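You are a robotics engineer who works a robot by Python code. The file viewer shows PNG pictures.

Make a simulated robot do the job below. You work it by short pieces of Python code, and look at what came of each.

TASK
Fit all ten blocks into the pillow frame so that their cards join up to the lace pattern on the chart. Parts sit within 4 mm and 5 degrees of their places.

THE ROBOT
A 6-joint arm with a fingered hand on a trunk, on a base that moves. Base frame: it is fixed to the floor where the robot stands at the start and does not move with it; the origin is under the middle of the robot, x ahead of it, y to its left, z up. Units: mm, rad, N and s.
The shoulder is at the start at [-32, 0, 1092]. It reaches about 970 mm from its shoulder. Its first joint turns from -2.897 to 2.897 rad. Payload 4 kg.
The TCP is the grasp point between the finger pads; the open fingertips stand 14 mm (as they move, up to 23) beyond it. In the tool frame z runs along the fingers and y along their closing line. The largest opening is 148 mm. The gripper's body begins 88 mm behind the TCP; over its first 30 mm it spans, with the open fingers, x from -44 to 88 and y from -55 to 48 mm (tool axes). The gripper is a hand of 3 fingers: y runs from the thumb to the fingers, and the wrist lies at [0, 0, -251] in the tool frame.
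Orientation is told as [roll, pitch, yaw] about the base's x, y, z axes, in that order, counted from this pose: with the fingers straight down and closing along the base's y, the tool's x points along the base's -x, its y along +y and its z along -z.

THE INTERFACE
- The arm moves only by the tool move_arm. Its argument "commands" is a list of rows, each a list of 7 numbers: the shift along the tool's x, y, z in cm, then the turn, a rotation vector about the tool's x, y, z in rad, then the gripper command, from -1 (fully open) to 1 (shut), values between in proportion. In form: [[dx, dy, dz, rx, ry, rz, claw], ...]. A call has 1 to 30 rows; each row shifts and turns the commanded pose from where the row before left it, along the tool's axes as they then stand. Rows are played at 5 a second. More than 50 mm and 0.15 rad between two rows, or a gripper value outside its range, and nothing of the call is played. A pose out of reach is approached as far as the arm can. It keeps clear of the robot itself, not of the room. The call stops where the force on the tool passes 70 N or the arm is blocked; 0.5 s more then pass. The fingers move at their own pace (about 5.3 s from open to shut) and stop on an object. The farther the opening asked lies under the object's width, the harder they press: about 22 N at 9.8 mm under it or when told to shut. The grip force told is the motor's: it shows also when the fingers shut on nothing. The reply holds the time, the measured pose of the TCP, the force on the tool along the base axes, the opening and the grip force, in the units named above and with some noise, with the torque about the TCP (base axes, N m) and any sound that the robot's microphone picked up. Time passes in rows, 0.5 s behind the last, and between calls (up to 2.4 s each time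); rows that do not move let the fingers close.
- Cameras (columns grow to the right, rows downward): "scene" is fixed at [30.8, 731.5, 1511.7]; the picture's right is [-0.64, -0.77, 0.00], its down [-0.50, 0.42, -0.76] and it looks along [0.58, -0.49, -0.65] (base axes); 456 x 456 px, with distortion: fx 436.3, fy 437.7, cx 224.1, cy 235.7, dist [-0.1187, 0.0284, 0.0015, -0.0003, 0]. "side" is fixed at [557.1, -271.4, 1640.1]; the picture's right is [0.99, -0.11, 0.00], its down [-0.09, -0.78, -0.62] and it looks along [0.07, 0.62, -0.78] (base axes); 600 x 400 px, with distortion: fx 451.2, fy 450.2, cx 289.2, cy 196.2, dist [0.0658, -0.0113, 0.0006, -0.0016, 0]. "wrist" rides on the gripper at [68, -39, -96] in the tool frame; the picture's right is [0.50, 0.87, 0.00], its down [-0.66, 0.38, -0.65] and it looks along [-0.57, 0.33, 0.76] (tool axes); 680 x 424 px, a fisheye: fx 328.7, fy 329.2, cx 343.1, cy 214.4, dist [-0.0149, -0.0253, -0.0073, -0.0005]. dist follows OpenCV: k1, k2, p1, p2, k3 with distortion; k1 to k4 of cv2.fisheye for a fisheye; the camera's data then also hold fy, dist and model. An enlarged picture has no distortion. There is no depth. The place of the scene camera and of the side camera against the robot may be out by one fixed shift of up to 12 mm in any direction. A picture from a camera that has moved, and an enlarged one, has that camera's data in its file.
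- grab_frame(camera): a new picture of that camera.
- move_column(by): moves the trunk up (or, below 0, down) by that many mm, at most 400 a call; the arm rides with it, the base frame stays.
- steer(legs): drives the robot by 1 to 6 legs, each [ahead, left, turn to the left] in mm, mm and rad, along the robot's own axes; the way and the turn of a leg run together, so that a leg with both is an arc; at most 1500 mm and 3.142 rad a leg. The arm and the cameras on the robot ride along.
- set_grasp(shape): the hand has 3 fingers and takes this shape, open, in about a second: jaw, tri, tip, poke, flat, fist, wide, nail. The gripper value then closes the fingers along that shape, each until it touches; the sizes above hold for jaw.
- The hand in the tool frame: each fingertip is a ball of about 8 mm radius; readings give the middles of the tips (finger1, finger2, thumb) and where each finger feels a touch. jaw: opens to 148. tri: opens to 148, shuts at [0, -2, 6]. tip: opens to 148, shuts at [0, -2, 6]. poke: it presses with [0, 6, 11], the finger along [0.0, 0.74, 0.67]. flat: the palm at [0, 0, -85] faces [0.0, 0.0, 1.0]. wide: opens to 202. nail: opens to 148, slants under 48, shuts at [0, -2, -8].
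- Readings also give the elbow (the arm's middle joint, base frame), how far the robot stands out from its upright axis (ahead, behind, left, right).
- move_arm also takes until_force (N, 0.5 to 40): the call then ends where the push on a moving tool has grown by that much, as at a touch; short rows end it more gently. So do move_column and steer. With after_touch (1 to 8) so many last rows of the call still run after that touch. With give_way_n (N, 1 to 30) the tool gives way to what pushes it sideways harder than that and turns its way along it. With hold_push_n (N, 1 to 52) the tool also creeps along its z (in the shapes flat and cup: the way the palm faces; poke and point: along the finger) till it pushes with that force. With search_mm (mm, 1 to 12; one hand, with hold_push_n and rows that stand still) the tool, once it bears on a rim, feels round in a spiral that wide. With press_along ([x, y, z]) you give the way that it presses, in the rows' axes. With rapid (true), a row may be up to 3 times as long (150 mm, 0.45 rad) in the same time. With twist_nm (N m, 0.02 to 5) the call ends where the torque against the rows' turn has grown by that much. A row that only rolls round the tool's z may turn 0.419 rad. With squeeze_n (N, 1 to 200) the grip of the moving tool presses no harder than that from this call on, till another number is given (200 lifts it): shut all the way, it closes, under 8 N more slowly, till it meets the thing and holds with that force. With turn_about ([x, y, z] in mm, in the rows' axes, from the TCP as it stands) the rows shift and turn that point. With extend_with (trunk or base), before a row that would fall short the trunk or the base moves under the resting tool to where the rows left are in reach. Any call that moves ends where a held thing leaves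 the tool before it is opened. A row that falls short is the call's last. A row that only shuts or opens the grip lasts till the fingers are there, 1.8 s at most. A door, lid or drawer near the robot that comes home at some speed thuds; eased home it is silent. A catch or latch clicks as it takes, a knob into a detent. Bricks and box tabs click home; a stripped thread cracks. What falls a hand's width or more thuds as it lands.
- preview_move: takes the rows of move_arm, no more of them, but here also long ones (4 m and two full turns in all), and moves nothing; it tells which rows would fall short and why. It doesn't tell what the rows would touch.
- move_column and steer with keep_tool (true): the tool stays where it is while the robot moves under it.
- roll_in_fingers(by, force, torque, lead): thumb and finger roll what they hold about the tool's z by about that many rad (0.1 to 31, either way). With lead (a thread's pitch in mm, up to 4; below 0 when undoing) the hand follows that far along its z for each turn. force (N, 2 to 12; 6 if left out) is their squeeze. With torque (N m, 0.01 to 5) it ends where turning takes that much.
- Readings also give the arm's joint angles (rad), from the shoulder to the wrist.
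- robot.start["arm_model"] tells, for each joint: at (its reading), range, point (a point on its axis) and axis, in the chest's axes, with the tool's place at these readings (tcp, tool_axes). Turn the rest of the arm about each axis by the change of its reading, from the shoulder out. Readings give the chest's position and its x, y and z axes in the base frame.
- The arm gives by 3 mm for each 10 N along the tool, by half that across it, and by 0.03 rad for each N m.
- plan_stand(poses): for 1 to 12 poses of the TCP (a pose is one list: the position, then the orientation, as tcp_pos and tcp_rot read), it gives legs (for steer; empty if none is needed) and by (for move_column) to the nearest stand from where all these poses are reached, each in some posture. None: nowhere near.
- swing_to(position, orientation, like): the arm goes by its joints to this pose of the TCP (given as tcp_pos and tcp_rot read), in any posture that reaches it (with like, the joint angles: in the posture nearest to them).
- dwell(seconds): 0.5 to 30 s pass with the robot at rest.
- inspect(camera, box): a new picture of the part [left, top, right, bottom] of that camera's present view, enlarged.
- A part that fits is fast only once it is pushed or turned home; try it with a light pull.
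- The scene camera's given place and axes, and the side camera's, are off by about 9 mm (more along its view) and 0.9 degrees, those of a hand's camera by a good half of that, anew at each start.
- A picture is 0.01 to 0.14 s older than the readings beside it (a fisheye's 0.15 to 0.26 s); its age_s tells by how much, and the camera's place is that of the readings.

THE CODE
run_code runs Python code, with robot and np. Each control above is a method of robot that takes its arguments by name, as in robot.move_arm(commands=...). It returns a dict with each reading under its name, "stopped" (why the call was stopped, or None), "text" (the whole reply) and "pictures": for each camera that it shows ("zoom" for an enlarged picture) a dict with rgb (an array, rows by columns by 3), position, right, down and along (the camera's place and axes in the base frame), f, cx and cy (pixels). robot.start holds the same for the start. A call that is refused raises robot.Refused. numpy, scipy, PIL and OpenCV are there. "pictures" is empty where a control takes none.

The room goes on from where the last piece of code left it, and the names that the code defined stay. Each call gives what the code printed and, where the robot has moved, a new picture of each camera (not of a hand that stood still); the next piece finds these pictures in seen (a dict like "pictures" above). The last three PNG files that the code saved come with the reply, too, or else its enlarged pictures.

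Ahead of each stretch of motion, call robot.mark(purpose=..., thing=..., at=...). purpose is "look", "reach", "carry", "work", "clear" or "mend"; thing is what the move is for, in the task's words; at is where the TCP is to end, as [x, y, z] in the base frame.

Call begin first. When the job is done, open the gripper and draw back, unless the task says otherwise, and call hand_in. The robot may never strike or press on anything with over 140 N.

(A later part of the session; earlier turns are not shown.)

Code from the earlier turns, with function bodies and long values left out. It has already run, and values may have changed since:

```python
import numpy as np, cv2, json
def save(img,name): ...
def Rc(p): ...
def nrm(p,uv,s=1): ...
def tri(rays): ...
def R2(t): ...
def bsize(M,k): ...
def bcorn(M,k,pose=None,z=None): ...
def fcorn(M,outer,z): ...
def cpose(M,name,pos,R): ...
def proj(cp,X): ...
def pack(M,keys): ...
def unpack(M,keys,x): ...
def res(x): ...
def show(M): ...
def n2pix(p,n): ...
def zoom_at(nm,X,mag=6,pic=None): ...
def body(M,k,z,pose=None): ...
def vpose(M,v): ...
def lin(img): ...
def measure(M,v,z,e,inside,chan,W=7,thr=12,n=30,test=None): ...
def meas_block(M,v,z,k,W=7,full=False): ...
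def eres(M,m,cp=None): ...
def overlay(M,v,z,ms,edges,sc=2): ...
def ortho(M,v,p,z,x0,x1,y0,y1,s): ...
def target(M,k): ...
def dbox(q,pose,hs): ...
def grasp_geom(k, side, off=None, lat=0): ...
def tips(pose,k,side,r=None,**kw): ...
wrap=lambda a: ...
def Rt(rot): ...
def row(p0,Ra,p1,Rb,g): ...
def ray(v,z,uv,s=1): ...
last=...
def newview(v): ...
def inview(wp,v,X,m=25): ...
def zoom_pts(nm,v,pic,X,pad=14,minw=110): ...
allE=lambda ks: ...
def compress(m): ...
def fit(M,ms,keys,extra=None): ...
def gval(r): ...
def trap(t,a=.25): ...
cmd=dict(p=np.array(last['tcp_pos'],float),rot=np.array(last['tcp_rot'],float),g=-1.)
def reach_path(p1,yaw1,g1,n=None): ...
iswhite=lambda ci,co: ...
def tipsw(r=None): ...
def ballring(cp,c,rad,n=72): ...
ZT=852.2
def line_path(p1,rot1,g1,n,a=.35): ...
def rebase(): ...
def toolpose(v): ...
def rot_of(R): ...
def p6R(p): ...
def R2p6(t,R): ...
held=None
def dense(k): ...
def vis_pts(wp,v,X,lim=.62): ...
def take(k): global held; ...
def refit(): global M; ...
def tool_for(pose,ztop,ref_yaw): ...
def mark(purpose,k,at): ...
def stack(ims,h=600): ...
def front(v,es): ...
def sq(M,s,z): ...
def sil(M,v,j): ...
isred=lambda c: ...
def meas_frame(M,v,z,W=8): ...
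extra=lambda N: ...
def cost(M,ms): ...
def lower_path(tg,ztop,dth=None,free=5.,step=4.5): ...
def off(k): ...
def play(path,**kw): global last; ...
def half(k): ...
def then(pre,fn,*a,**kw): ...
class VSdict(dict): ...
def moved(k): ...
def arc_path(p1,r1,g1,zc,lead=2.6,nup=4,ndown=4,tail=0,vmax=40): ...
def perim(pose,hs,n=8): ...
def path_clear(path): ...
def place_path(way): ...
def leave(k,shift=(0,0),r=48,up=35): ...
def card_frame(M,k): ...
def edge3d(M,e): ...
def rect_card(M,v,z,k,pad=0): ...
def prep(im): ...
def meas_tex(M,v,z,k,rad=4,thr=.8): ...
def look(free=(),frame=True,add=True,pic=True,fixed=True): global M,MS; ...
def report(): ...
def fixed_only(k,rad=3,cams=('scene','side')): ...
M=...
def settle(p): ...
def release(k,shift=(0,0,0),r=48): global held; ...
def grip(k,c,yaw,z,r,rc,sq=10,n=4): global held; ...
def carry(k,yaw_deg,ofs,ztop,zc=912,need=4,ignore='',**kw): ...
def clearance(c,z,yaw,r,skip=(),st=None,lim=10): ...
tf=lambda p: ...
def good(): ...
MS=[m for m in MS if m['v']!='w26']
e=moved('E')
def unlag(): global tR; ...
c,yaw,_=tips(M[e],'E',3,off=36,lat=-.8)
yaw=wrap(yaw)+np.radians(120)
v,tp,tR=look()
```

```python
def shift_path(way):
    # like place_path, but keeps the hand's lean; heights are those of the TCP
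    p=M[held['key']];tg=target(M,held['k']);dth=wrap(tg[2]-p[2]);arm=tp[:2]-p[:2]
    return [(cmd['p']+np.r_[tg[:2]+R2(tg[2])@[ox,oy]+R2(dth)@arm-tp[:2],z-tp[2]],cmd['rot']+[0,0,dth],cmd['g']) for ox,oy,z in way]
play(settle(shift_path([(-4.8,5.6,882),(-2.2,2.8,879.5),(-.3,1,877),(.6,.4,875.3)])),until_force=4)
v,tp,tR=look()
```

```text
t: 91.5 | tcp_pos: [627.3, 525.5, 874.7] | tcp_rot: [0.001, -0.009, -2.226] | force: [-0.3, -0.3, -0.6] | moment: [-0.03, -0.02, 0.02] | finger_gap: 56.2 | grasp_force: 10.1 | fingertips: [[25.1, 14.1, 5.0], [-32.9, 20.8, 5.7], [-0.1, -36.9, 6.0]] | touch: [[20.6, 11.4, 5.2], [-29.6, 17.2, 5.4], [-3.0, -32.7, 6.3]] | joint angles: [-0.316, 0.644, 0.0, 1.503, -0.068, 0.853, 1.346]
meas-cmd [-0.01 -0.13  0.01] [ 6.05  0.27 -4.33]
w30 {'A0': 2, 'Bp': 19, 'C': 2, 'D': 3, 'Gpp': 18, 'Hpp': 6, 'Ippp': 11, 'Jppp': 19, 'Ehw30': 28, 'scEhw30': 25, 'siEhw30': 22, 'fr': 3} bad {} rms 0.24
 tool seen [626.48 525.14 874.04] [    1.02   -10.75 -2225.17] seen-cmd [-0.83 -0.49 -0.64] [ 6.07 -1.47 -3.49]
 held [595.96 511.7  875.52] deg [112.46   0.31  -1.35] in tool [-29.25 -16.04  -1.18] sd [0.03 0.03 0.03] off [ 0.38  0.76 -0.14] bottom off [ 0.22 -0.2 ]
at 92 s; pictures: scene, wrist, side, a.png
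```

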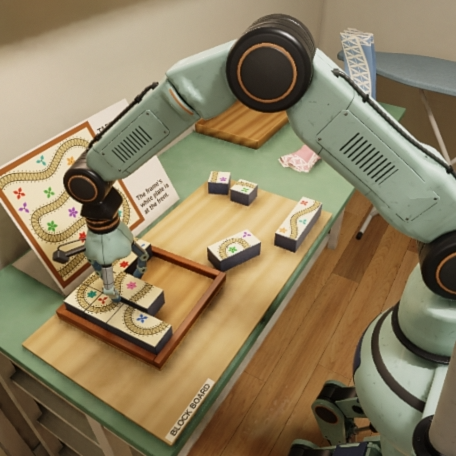

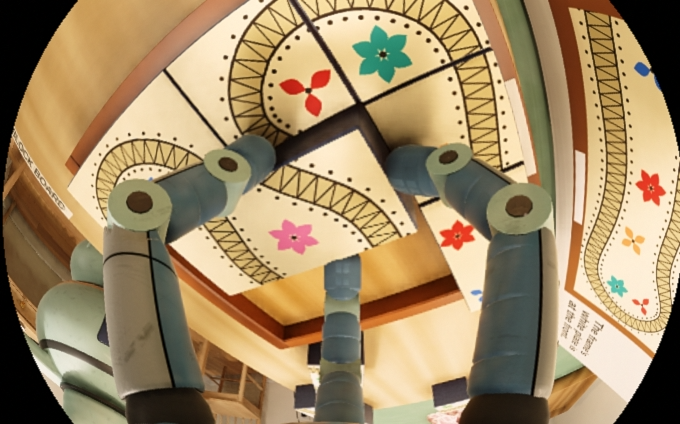

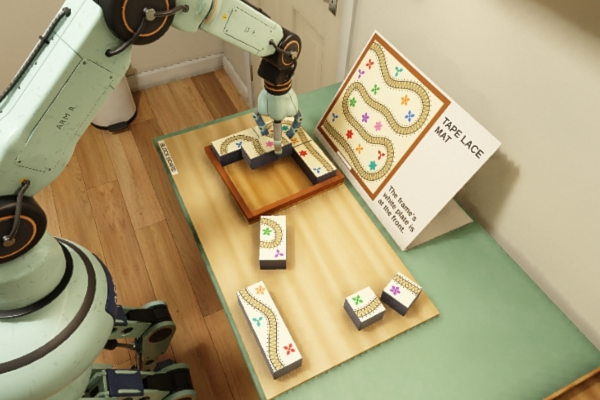

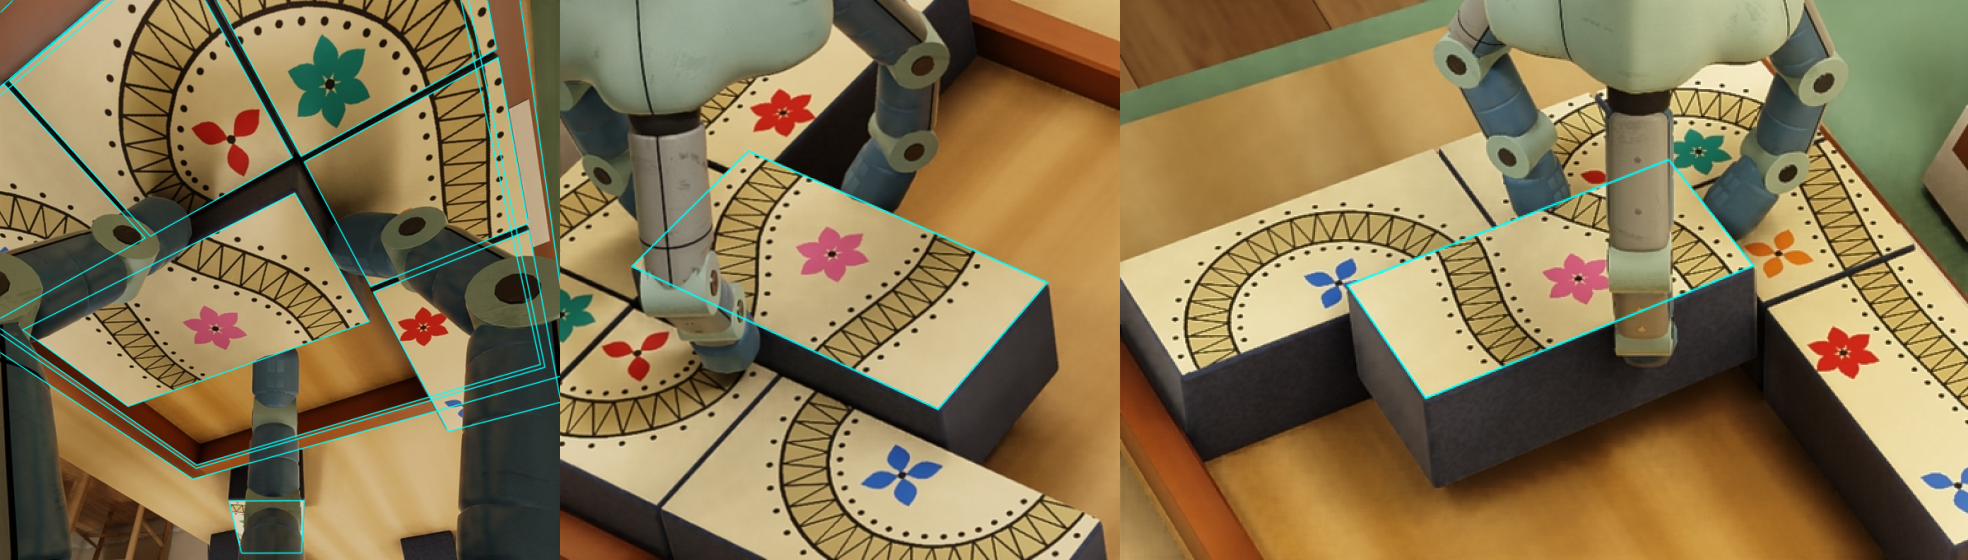

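```python
cmd['p']=tp.copy();mark('clear','E',cmd['p']+[0,0,25])
play(release('E',(0,0,0),46))
M['Ep']=fixed_only('Ep',rad=6)
v,tp,tR=look(free=[moved('I'),moved('G'),'Ep'])
```

```text
t: 92.7 | tcp_pos: [627.3, 525.4, 874.9] | tcp_rot: [0.001, -0.009, -2.226] | force: [0.1, -0.2, 0.4] | mean force: [0.16, -0.11, -0.4] | moment: [0.05, -0.03, 0.0] | finger_gap: 76.2 | grasp_force: 0.1 | fingertips: [[39.0, 21.9, 5.3], [-39.9, 23.8, 6.0], [0.3, -45.5, 6.4]] | joint angles: [-0.316, 0.644, 0.0, 1.503, -0.068, 0.855, 1.346]
meas-cmd [0.82 0.26 0.86] [ 6.05  0.27 -4.33]
Ep 50 rms 0.17 off [-0.45 -0.77 -0.13] [] []
w31 {'A0': 2, 'Bp': 15, 'C': 3, 'D': 3, 'Ep': 30, 'Gppp': 18, 'Hpp': 15, 'Ipppp': 10, 'Jppp': 19, 'scIpppp': 8, 'scGppp': 15, 'scEp': 26, 'siIpppp': 14, 'siGppp': 13, 'siEp': 24, 'fr': 3} bad {} rms 0.21
 tool seen [626.51 524.97 874.4 ] [    0.98   -10.41 -2225.1 ] seen-cmd [ 0.03 -0.17  0.36] [ 6.02 -1.14 -3.42]
  Ipppp [675.91 544.54] 112.62 off [-0.02 -0.59  0.02]
  Gppp [601.39 575.39] 112.66 off [ 0.37 -0.36  0.06]
  Ep [597.69 511.52] 112.48 off [-0.44 -0.77 -0.12]
at 93 s; pictures: scene, wrist, side, a.png
```

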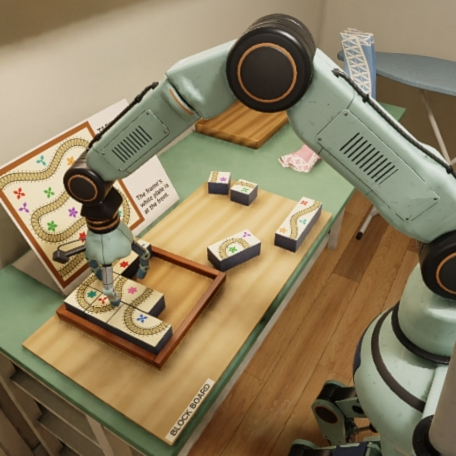

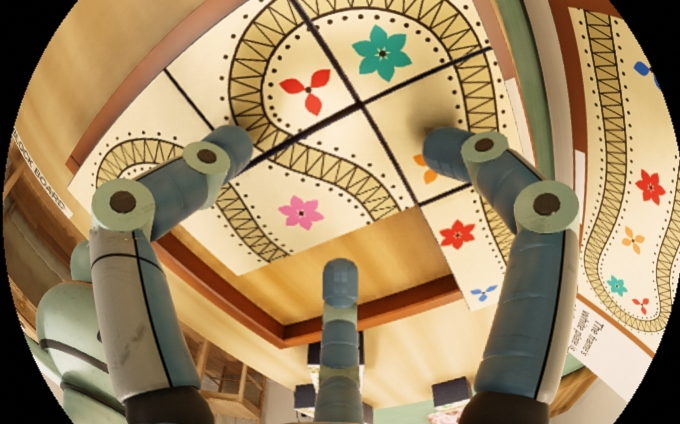

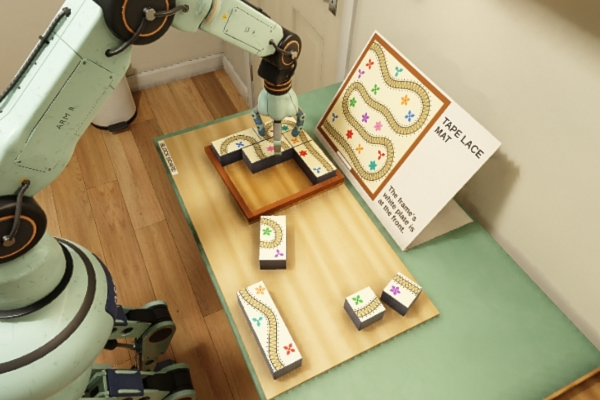

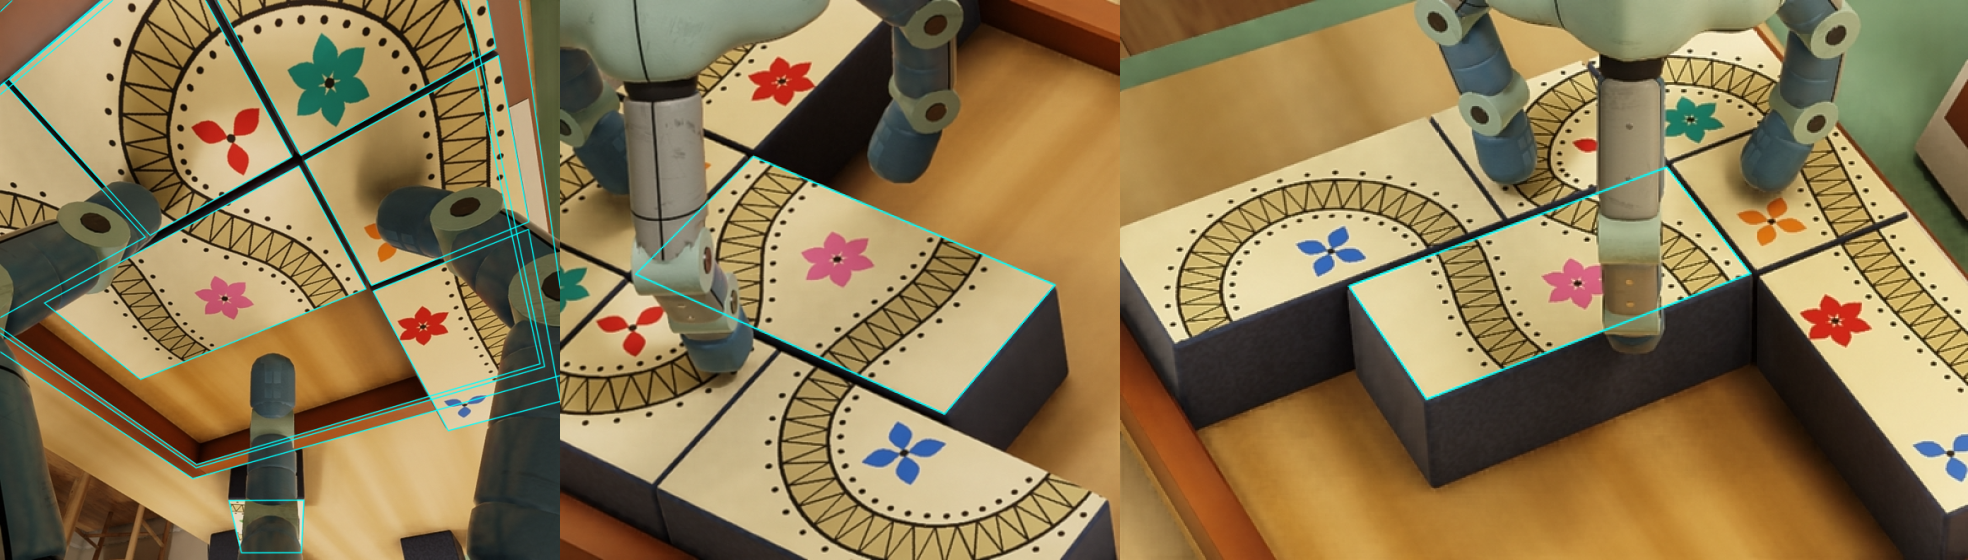

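```python
cmd['p']=tp.copy()
c,yaw,_=tips(M['F'],'F',0,off=2);yaw=wrap(yaw);print(np.degrees(yaw),clearance(c,ZT,yaw,46))
mark('reach','F',[*c,ZT])
play(settle(arc_path([*c,ZT+28],[0,0,yaw],gval(46),903,lead=1,nup=3,ndown=5)))
v,tp,tR=look()
```

```text
-137.54682318978922 {'F': 3.8}
t: 96.6 | tcp_pos: [824.6, 108.4, 881.8] | tcp_rot: [-0.001, -0.001, -2.397] | force: [0.5, 0.0, 0.1] | moment: [0.04, -0.02, -0.01] | finger_gap: 76.1 | grasp_force: 0.0 | fingertips: [[38.5, 22.6, 6.5], [-39.9, 23.8, 6.0], [0.3, -45.5, 6.4]] | joint angles: [0.452, 0.876, 0.0, 1.028, 0.077, 1.098, 0.679]
meas-cmd [-1.15  0.77  1.6 ] [-1.   -1.    3.64]
w32 {'A0': 14, 'D': 15, 'F': 16} bad {} rms 0.21
 tool seen [823.74 109.1  881.01] [    0.53    -1.3  -2396.65] seen-cmd [-2.01  1.47  0.81] [ 0.53 -1.3   3.99]
at 97 s; pictures: scene, wrist, side, a.png
```

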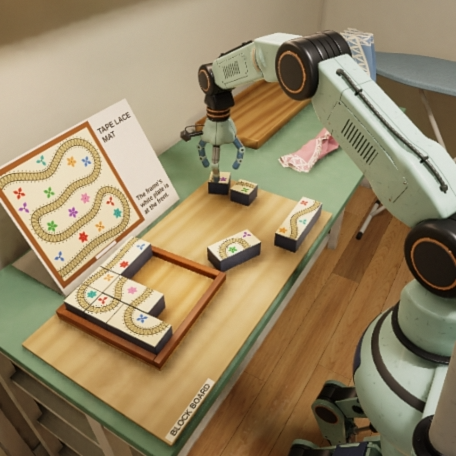

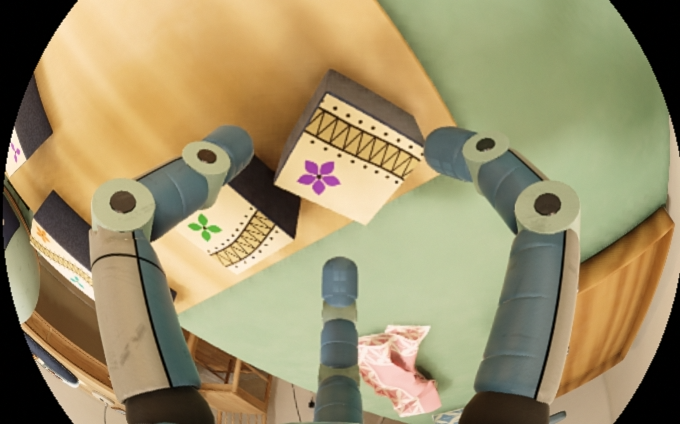

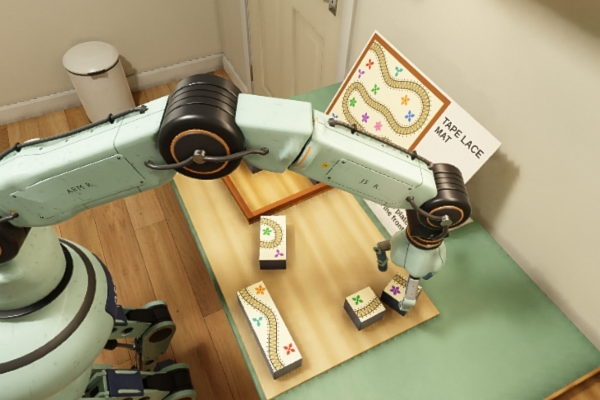

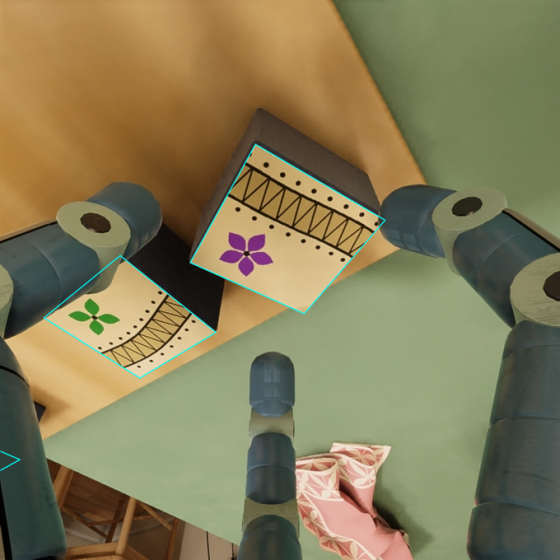

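```python
grip('F',c,yaw,ZT,46,30.5)
v,tp,tR=look()
if good():
    carry('F',-158,(-8,8),886,zc=914,lead=3,tail=2.2)
    v,tp,tR=look()
```

```text
t: 98.7 | tcp_pos: [829.0, 104.1, 851.5] | tcp_rot: [-0.001, -0.002, -2.407] | force: [0.2, 0.5, 0.5] | mean force: [0.31, -0.51, 0.16] | moment: [0.02, 0.01, 0.01] | finger_gap: 59.9 | grasp_force: 9.4 | fingertips: [[33.2, 17.7, 6.6], [-34.7, 19.1, 5.3], [0.7, -36.8, 6.0]] | touch: [[28.1, 17.6, 5.9], [-28.1, 18.7, 5.9], [0.7, -31.2, 5.9]] | joint angles: [0.456, 0.927, 0.0, 1.011, 0.079, 1.063, 0.682]
meas-cmd [ 3.25 -3.53 -0.7 ] [-0.47 -3.3  -2.36]
w33 {'A0': 20, 'D': 15, 'Fhw33': 15, 'scFhw33': 7, 'siFhw33': 7} bad {} rms 0.23
 tool seen [828.24 103.05 851.25] [    1.3     -1.64 -2407.31] seen-cmd [ 2.48 -4.58 -0.95] [ 1.83 -2.94 -2.68]
 held [825.83 105.98 852.65] deg [131.67  -0.09  -0.17] in tool [ 0.16 -3.78 -1.4 ] sd [0.05 0.05 0.07] off [-405.8   -27.22   19.08] bottom off [-405.9   -27.31]
20 rows; clearance {'H': 9.3, 'E': 8.7}
t: 103.1 | tcp_pos: [640.3, 460.4, 885.3] | tcp_rot: [-0.003, -0.003, -2.734] | force: [0.7, 0.3, -0.2] | moment: [0.01, 0.0, 0.0] | finger_gap: 59.9 | grasp_force: 10.1 | fingertips: [[32.5, 18.6, 6.4], [-34.5, 20.0, 6.5], [0.0, -35.3, 5.9]] | touch: [[28.0, 18.8, 6.1], [-28.4, 19.5, 5.9], [-0.1, -31.6, 5.8]] | joint angles: [-0.201, 0.565, 0.0, 1.614, -0.038, 0.81, 1.724]
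meas-cmd [-1.49  4.23  0.71] [-1.19 -0.17  6.25]
w34 {'A0': 3, 'Bp': 28, 'C': 32, 'D': 4, 'Ep': 21, 'Gppp': 20, 'Hpp': 30, 'Ipppp': 8, 'Fhw34': 16, 'scFhw34': 14, 'siFhw34': 15, 'fr': 3} bad {} rms 0.30
 tool seen [639.89 459.4  885.04] [   -1.71    -5.01 -2735.38] seen-cmd [-1.9   3.24  0.45] [ 0.11 -2.18  4.87]
 held [638.86 462.44 886.74] deg [113.05   0.18   0.29] in tool [ 0.25 -3.2  -1.7 ] sd [0.03 0.03 0.04] off [-4.86  8.44  0.45] bottom off [-4.67  8.57]
at 103 s; pictures: scene, wrist, side, a.png
```

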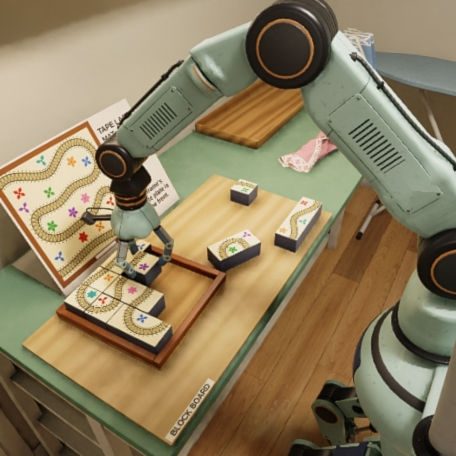

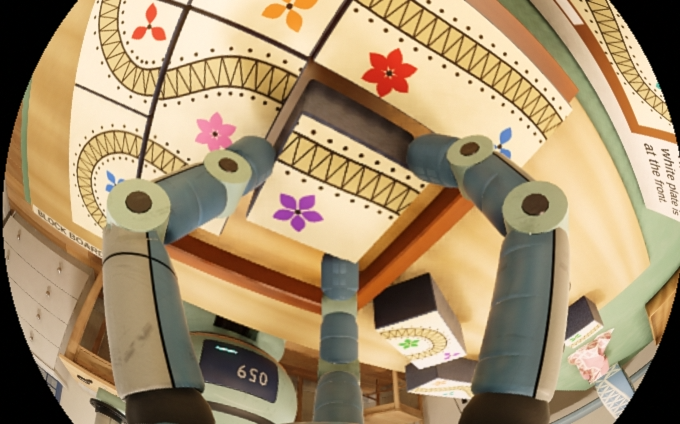

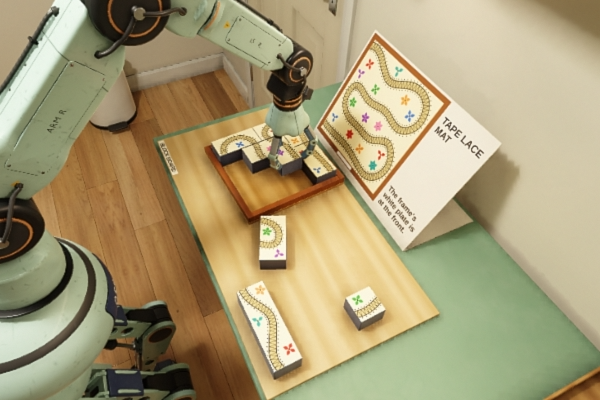

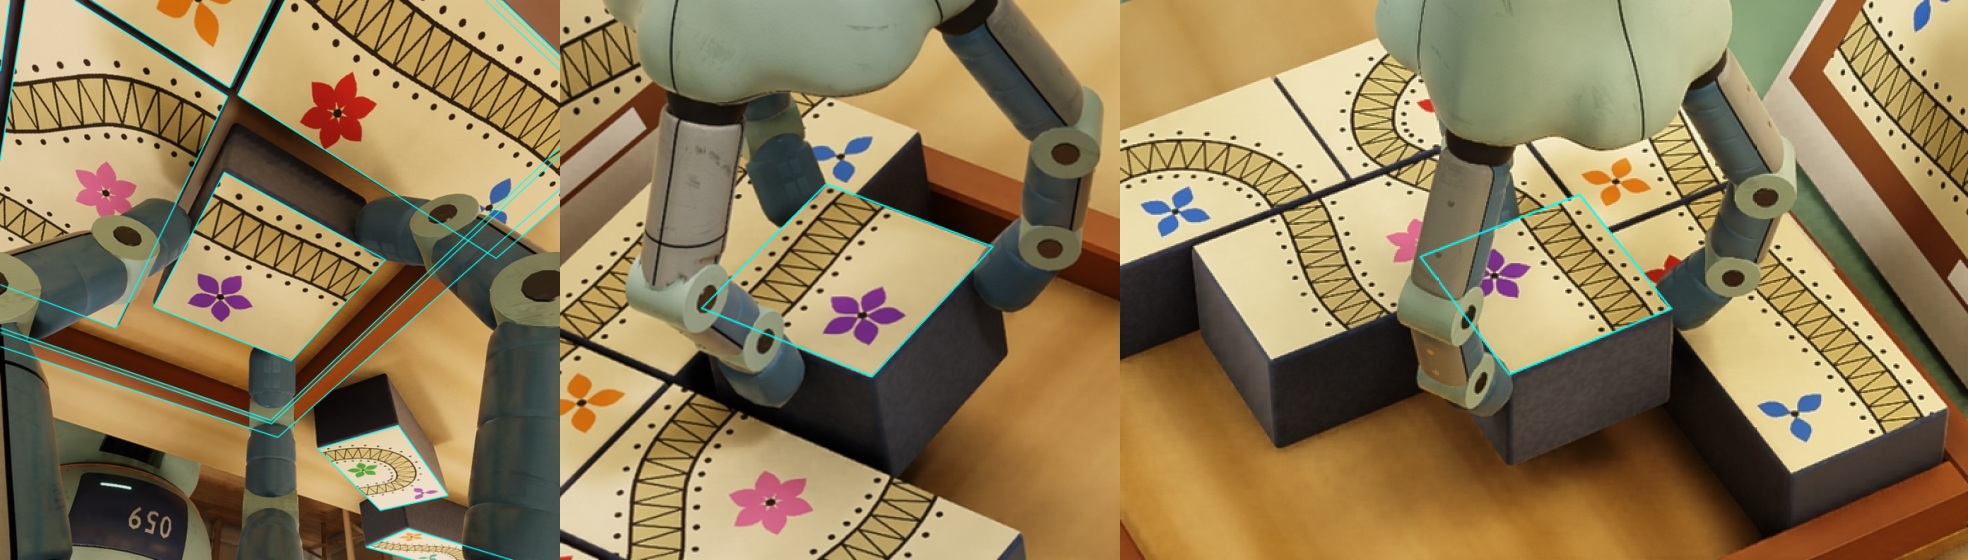

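```python
play(settle(shift_path([(-3,5.4,882),(-1.2,2.4,879.5),(.2,.2,877),(.9,-.6,875.2)])),until_force=4)
v,tp,tR=look(free=[moved('E')])
```

```text
t: 104.4 | tcp_pos: [646.4, 469.2, 875.6] | tcp_rot: [-0.001, -0.006, -2.742] | force: [-0.6, 0.1, 0.1] | moment: [-0.04, -0.03, -0.01] | finger_gap: 59.9 | grasp_force: 10.1 | fingertips: [[32.5, 18.6, 6.4], [-34.5, 20.0, 6.5], [0.0, -35.3, 5.9]] | touch: [[28.6, 19.1, 6.1], [-27.8, 19.8, 6.7], [0.1, -30.4, 5.3]] | joint angles: [-0.209, 0.6, 0.0, 1.58, -0.04, 0.812, 1.742]
meas-cmd [-1.49  4.25  0.85] [ 0.81 -3.17  6.13]
w35 {'A0': 3, 'Bp': 26, 'C': 32, 'D': 4, 'Epp': 18, 'Gppp': 20, 'Hpp': 30, 'Ipppp': 11, 'Fhw35': 16, 'scEpp': 28, 'scFhw35': 14, 'siEpp': 18, 'siFhw35': 16, 'fr': 3} bad {} rms 0.29
 tool seen [645.43 468.15 875.77] [   -1.66    -4.47 -2743.96] seen-cmd [-2.46  3.2   1.02] [ 0.16 -1.64  4.18]
 held [644.33 470.98 877.33] deg [112.52  -0.11   0.29] in tool [ 0.08 -3.04 -1.56] sd [0.03 0.03 0.04] off [ 0.92  0.1  -0.07] bottom off [0.93 0.32]
  Epp [597.28 512.51] 112.44 off [ 0.62 -0.77 -0.15]
at 104 s; pictures: scene, wrist, side, a.png
```

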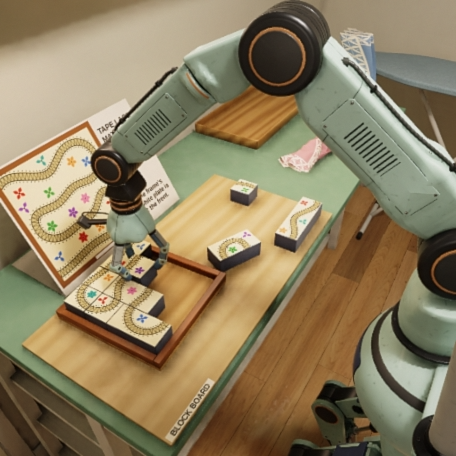

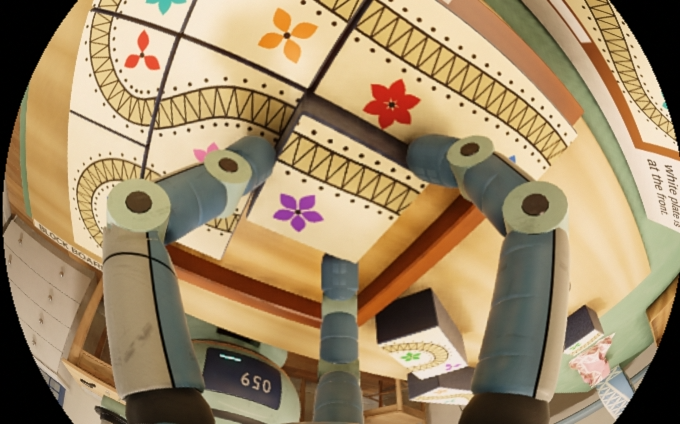

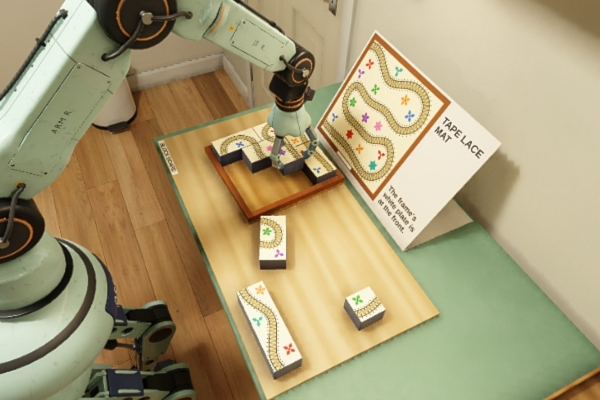

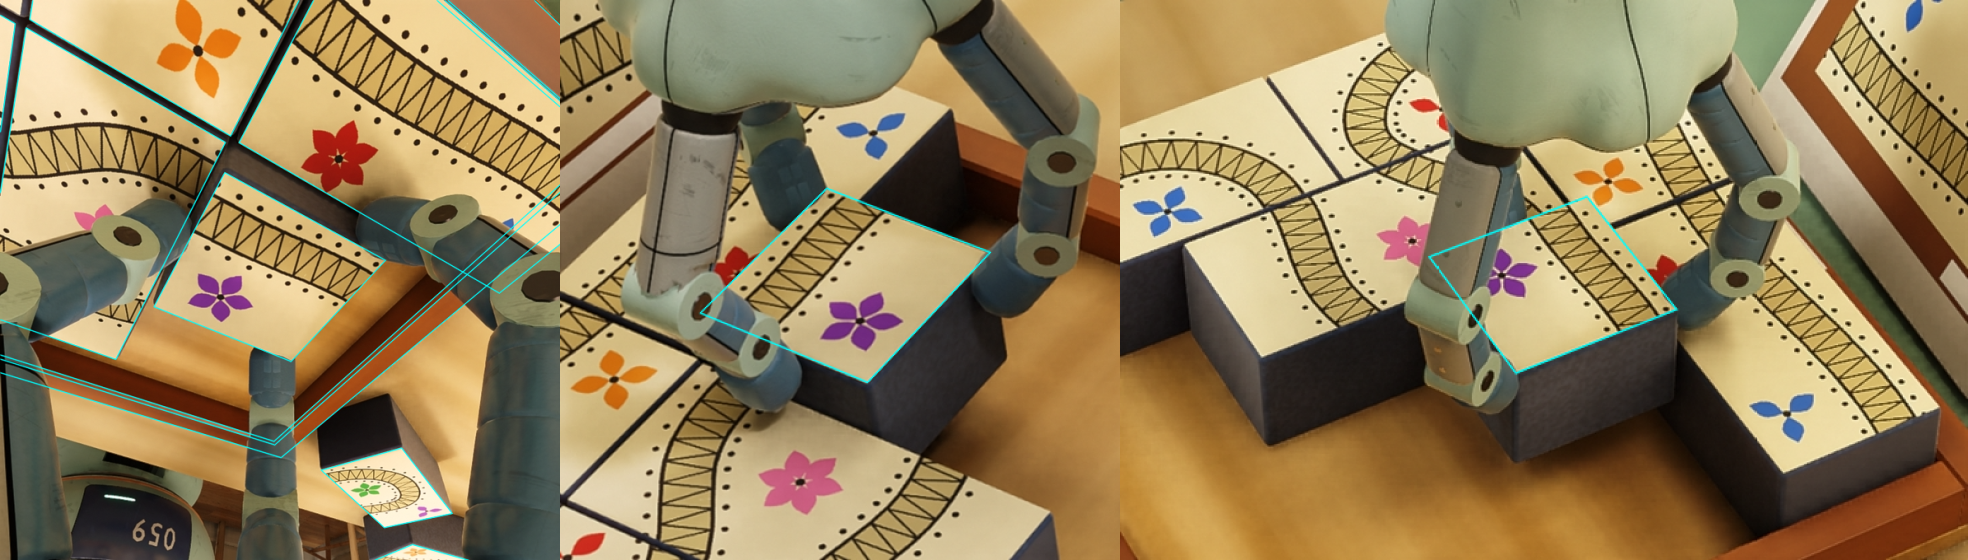

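```python
cmd['p']=tp.copy();mark('clear','F',cmd['p']+[0,0,25])
pre=release('F',(-.2,-.9,-1.3),46);play([pre[0],pre[0],pre[1]])
M['Fp']=fixed_only('Fp',rad=6)
v,tp,tR=look(free=[moved('H'),moved('E'),'Fp'])
for o in(34,38,42,46):
    c,yaw,_=tips(M['C'],'C',1,off=o);c2,y2,_=tips(target(M,'C'),'C',1,off=o);print(o,clearance(c,ZT-3,yaw,46,'C'),clearance(c2,857,y2,44,'C'))
```

```text
t: 105.7 | tcp_pos: [646.6, 467.1, 875.6] | tcp_rot: [-0.003, -0.006, -2.742] | force: [0.5, 0.7, 0.0] | mean force: [-0.04, -0.09, -0.22] | moment: [0.02, 0.02, 0.0] | finger_gap: 76.3 | grasp_force: 0.0 | fingertips: [[39.5, 23.6, 5.9], [-39.3, 22.5, 6.3], [0.1, -46.0, 4.7]] | joint angles: [-0.208, 0.602, 0.0, 1.578, -0.04, 0.81, 1.74]
meas-cmd [ 0.26 -1.21  1.13] [-1.19 -3.17  6.13]
Fp 15 rms 0.74 off [ 0.8  -0.22 -1.43] [] []
w36 {'A0': 3, 'Bp': 24, 'C': 32, 'D': 4, 'Eppp': 20, 'Fp': 9, 'Gppp': 20, 'Hppp': 27, 'Ipppp': 11, 'scHppp': 13, 'scEppp': 26, 'scFp': 10, 'siHppp': 22, 'siEppp': 22, 'siFp': 10, 'fr': 4} bad {'Fp': 1, 'scHppp': 1} rms 0.24
 tool seen [646.31 467.44 874.71] [   -1.96    -4.07 -2744.  ] seen-cmd [-0.03 -0.87  0.24] [-0.15 -1.25  4.14]
  Hppp [708.3  465.42] 112.63 off [-0.43 -0.1   0.04]
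  Eppp [597.17 512.63] 112.53 off [ 0.78 -0.72 -0.07]
  Fp [647.5  464.59] 112.58 off [-6.2  -0.36 -0.01]
34 {} {'F': -0.9}
38 {} {'F': 2.6}
42 {} {'F': 6.3}
46 {'A': 8.5} {}
at 106 s; pictures: scene, wrist, side, a.png
```

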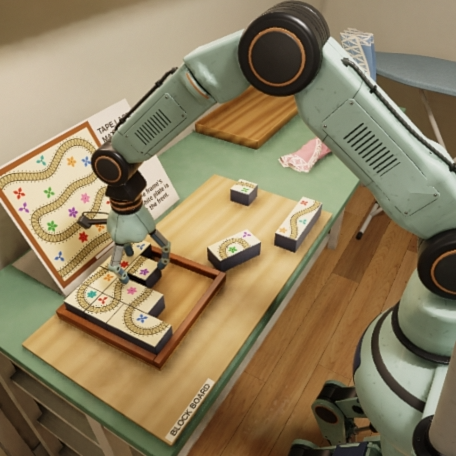

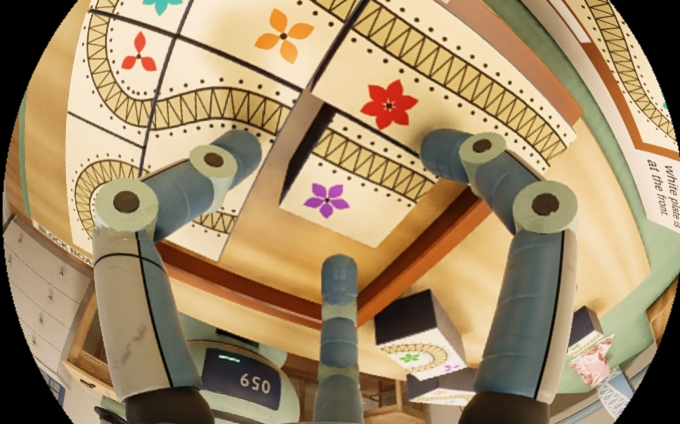

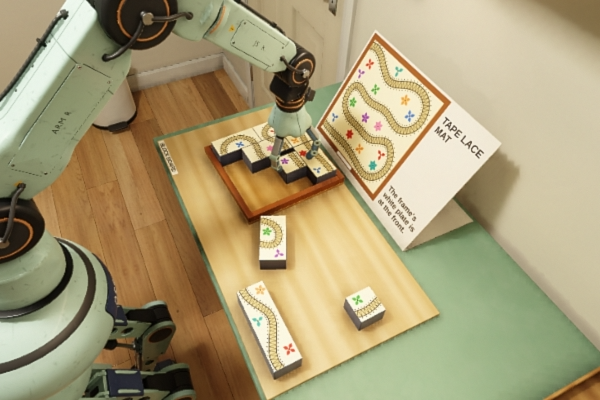

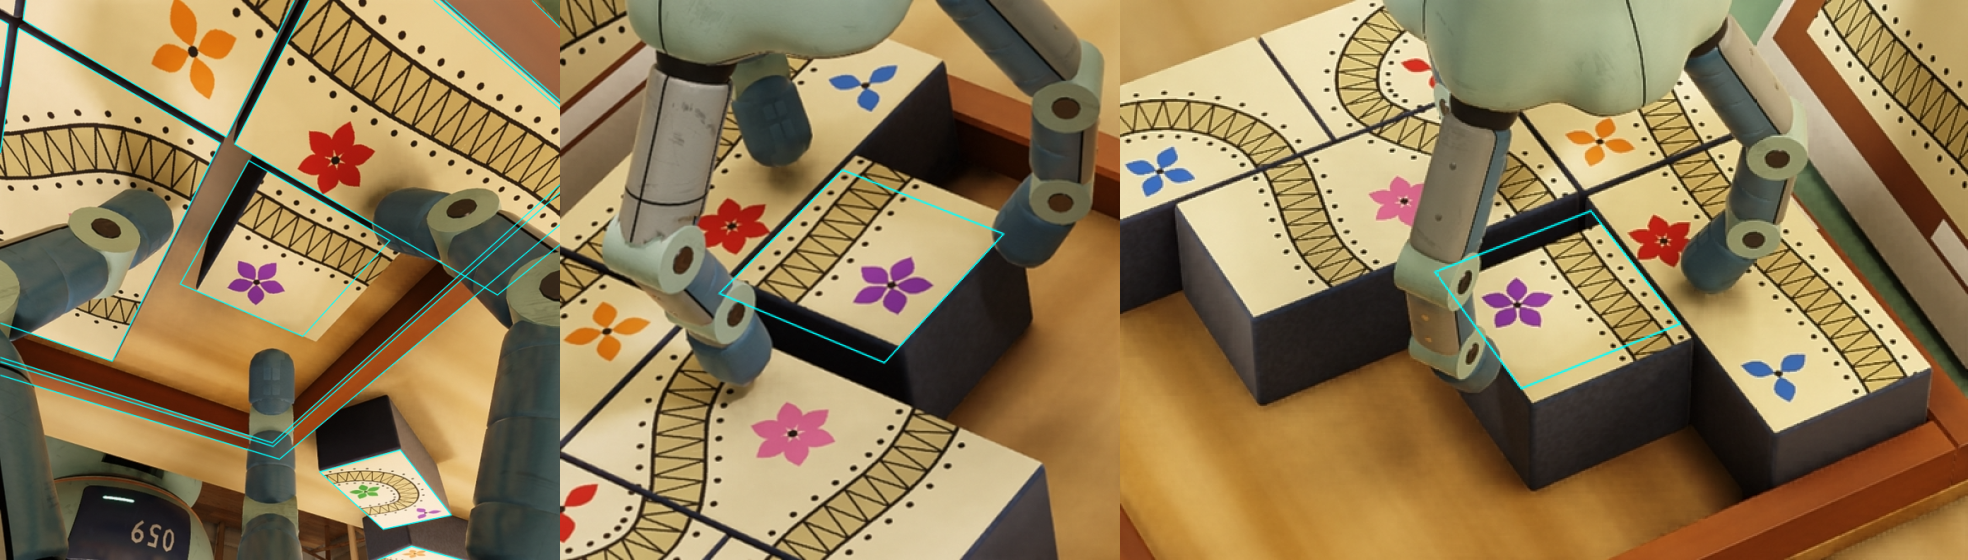

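```python
MS=[m for m in MS if not(m['e'][0]=='Fp')]
t=target(M,'F');M['Fp']=np.r_[t[:2]+R2(t[2])@[-13,-.3],t[2]];M['Fp']=fixed_only('Fp',rad=3)
cmd['p']=tp.copy()
c,yaw,_=tips(M['C'],'C',1,off=43);yaw=wrap(yaw)-np.radians(120);print(np.degrees(yaw),clearance(c,ZT-3,yaw,46))
mark('reach','C',[*c,ZT-3])
play(settle(arc_path([*c,ZT+28],[0,0,yaw],gval(46),900,lead=1,nup=3,ndown=4)))
v,tp,tR=look(free=['Fp'])
```

```text
Fp 32 rms 0.13 off [-12.79  -0.51   0.11] [] []
-125.67666440673064 {'A': 9.7, 'C': 3.8}
t: 108.4 | tcp_pos: [583.2, 212.0, 880.8] | tcp_rot: [-0.001, 0.004, -2.191] | force: [0.5, 0.9, 0.0] | moment: [0.01, 0.01, 0.0] | finger_gap: 76.7 | grasp_force: 0.0 | fingertips: [[39.5, 23.6, 5.9], [-39.3, 22.5, 6.3], [0.1, -46.0, 4.7]] | joint angles: [0.267, 0.326, 0.0, 2.115, 0.087, 0.548, 0.614]
meas-cmd [-0.49  0.34  0.6 ] [-1.    4.    2.47]
w37 {'A0': 12, 'C': 25, 'D': 1, 'scFp': 16, 'siFp': 8} bad {} rms 0.13
 tool seen [582.79 212.18 879.69] [    1.3      1.65 -2198.42] seen-cmd [-0.9   0.53 -0.51] [ 1.3   1.65 -4.95]
  Fp [650.17 458.55] 112.71 off [-12.8   -0.51   0.12]
at 108 s; pictures: scene, wrist, side, a.png
```

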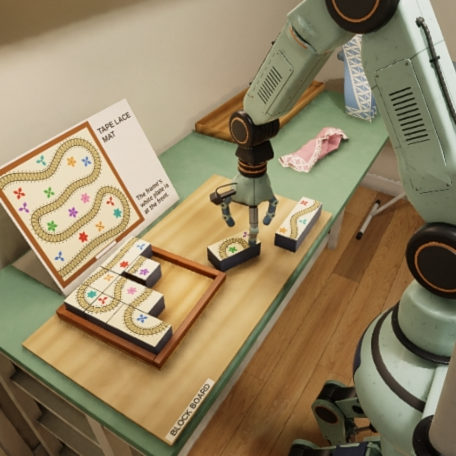

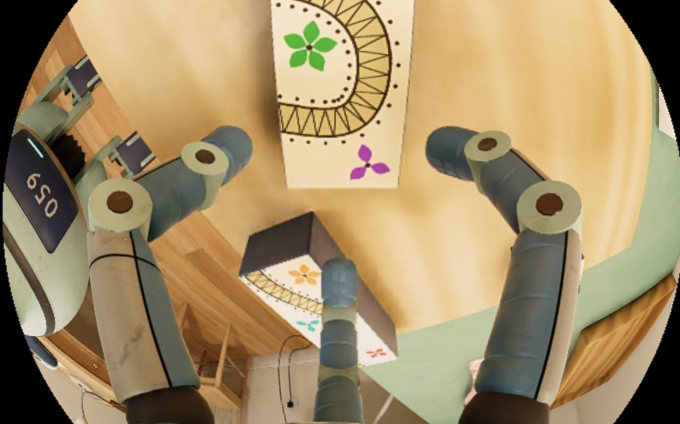

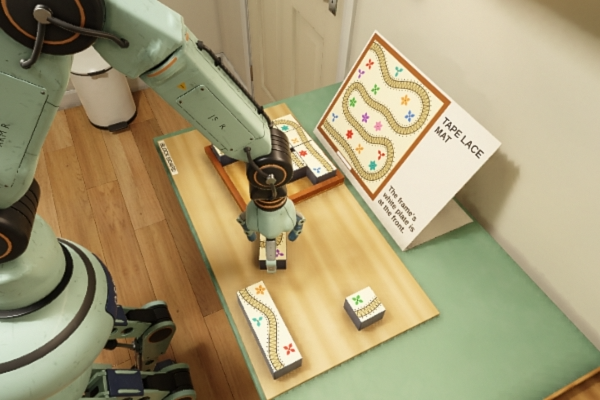

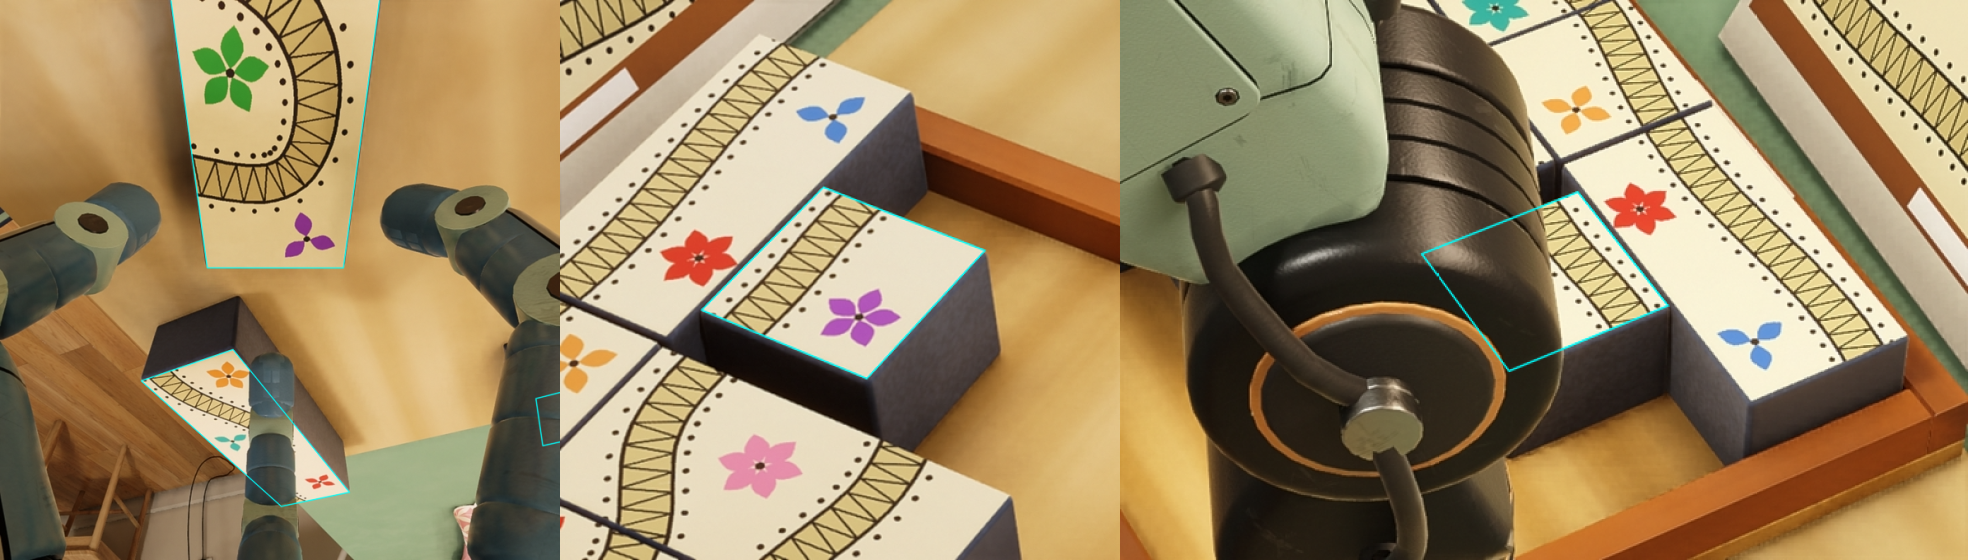

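```python
unlag();grip('C',c,yaw,ZT-3,46,19,sq=12)
v,tp,tR=look()
if good():
    carry('C',-188,(-20,8),888,zc=897,lead=2,nup=3.5,ndown=3,tail=0,vmax=30)
    v,tp,tR=look()
```

```text
t: 110.8 | tcp_pos: [585.1, 213.3, 849.6] | tcp_rot: [-0.001, 0.004, -2.191] | force: [-1.1, 0.2, 0.8] | mean force: [-0.28, 0.09, 0.44] | moment: [0.04, 0.02, 0.05] | finger_gap: 54.0 | grasp_force: 12.1 | fingertips: [[32.3, 21.3, 6.1], [-19.0, 10.8, 3.9], [-0.8, -36.9, 6.2]] | touch: [[30.4, 17.2, 6.0], [-13.8, 8.4, 3.9], [3.5, -31.3, 5.2]] | joint angles: [0.264, 0.398, 0.0, 2.115, 0.099, 0.476, 0.606]
meas-cmd [1.41 1.64 0.4 ] [0.3  5.65 4.94]
w38 {'A0': 12, 'D': 5, 'Chw38': 25, 'scChw38': 31, 'siChw38': 3} bad {} rms 0.12
 tool seen [584.96 212.35 849.37] [   -0.77     1.73 -2191.3 ] seen-cmd [1.27 0.7  0.17] [0.52 3.38 4.65]
 held [590.26 252.51 852.64] deg [173.93  -0.7   -0.09] in tool [ 35.76 -19.03  -3.19] sd [0.05 0.05 0.06] off [-123.3   105.6    61.33] bottom off [-123.77  105.73]
11 rows; clearance {'fr': 10.3, 'F': 7.5, 'H': 9.3}
t: 113.6 | tcp_pos: [602.7, 371.8, 886.4] | tcp_rot: [-0.011, 0.012, 3.018] | force: [0.3, -0.1, -1.0] | moment: [0.01, -0.01, -0.01] | finger_gap: 53.4 | grasp_force: 12.3 | fingertips: [[32.3, 21.3, 6.1], [-19.6, 12.3, 3.4], [-0.8, -36.9, 6.2]] | touch: [[30.6, 16.5, 6.8], [-14.3, 9.2, 4.0], [3.0, -31.1, 6.1]] | joint angles: [-0.08, 0.408, 0.0, 1.923, -0.017, 0.639, 2.119]
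meas-cmd [-0.25  1.01  2.15] [-1.79  1.27 -3.35]
w39 {'A0': 25, 'Bp': 31, 'Eppp': 17, 'Fp': 10, 'Chw39': 23, 'scChw39': 22, 'siChw39': 21, 'fr': 1} bad {} rms 0.17
 tool seen [601.65 372.05 884.89] [ -10.41   11.9  3023.59] seen-cmd [-1.3   1.25  0.64] [-1.2   1.18  2.24]
 held [639.56 386.67 888.06] deg [112.79  -0.25   0.84] in tool [ 35.95 -19.02  -2.55] sd [0.03 0.04 0.04] off [-18.36   8.55   0.2 ] bottom off [-18.3    9.15]
at 114 s; pictures: scene, wrist, side, a.png
```

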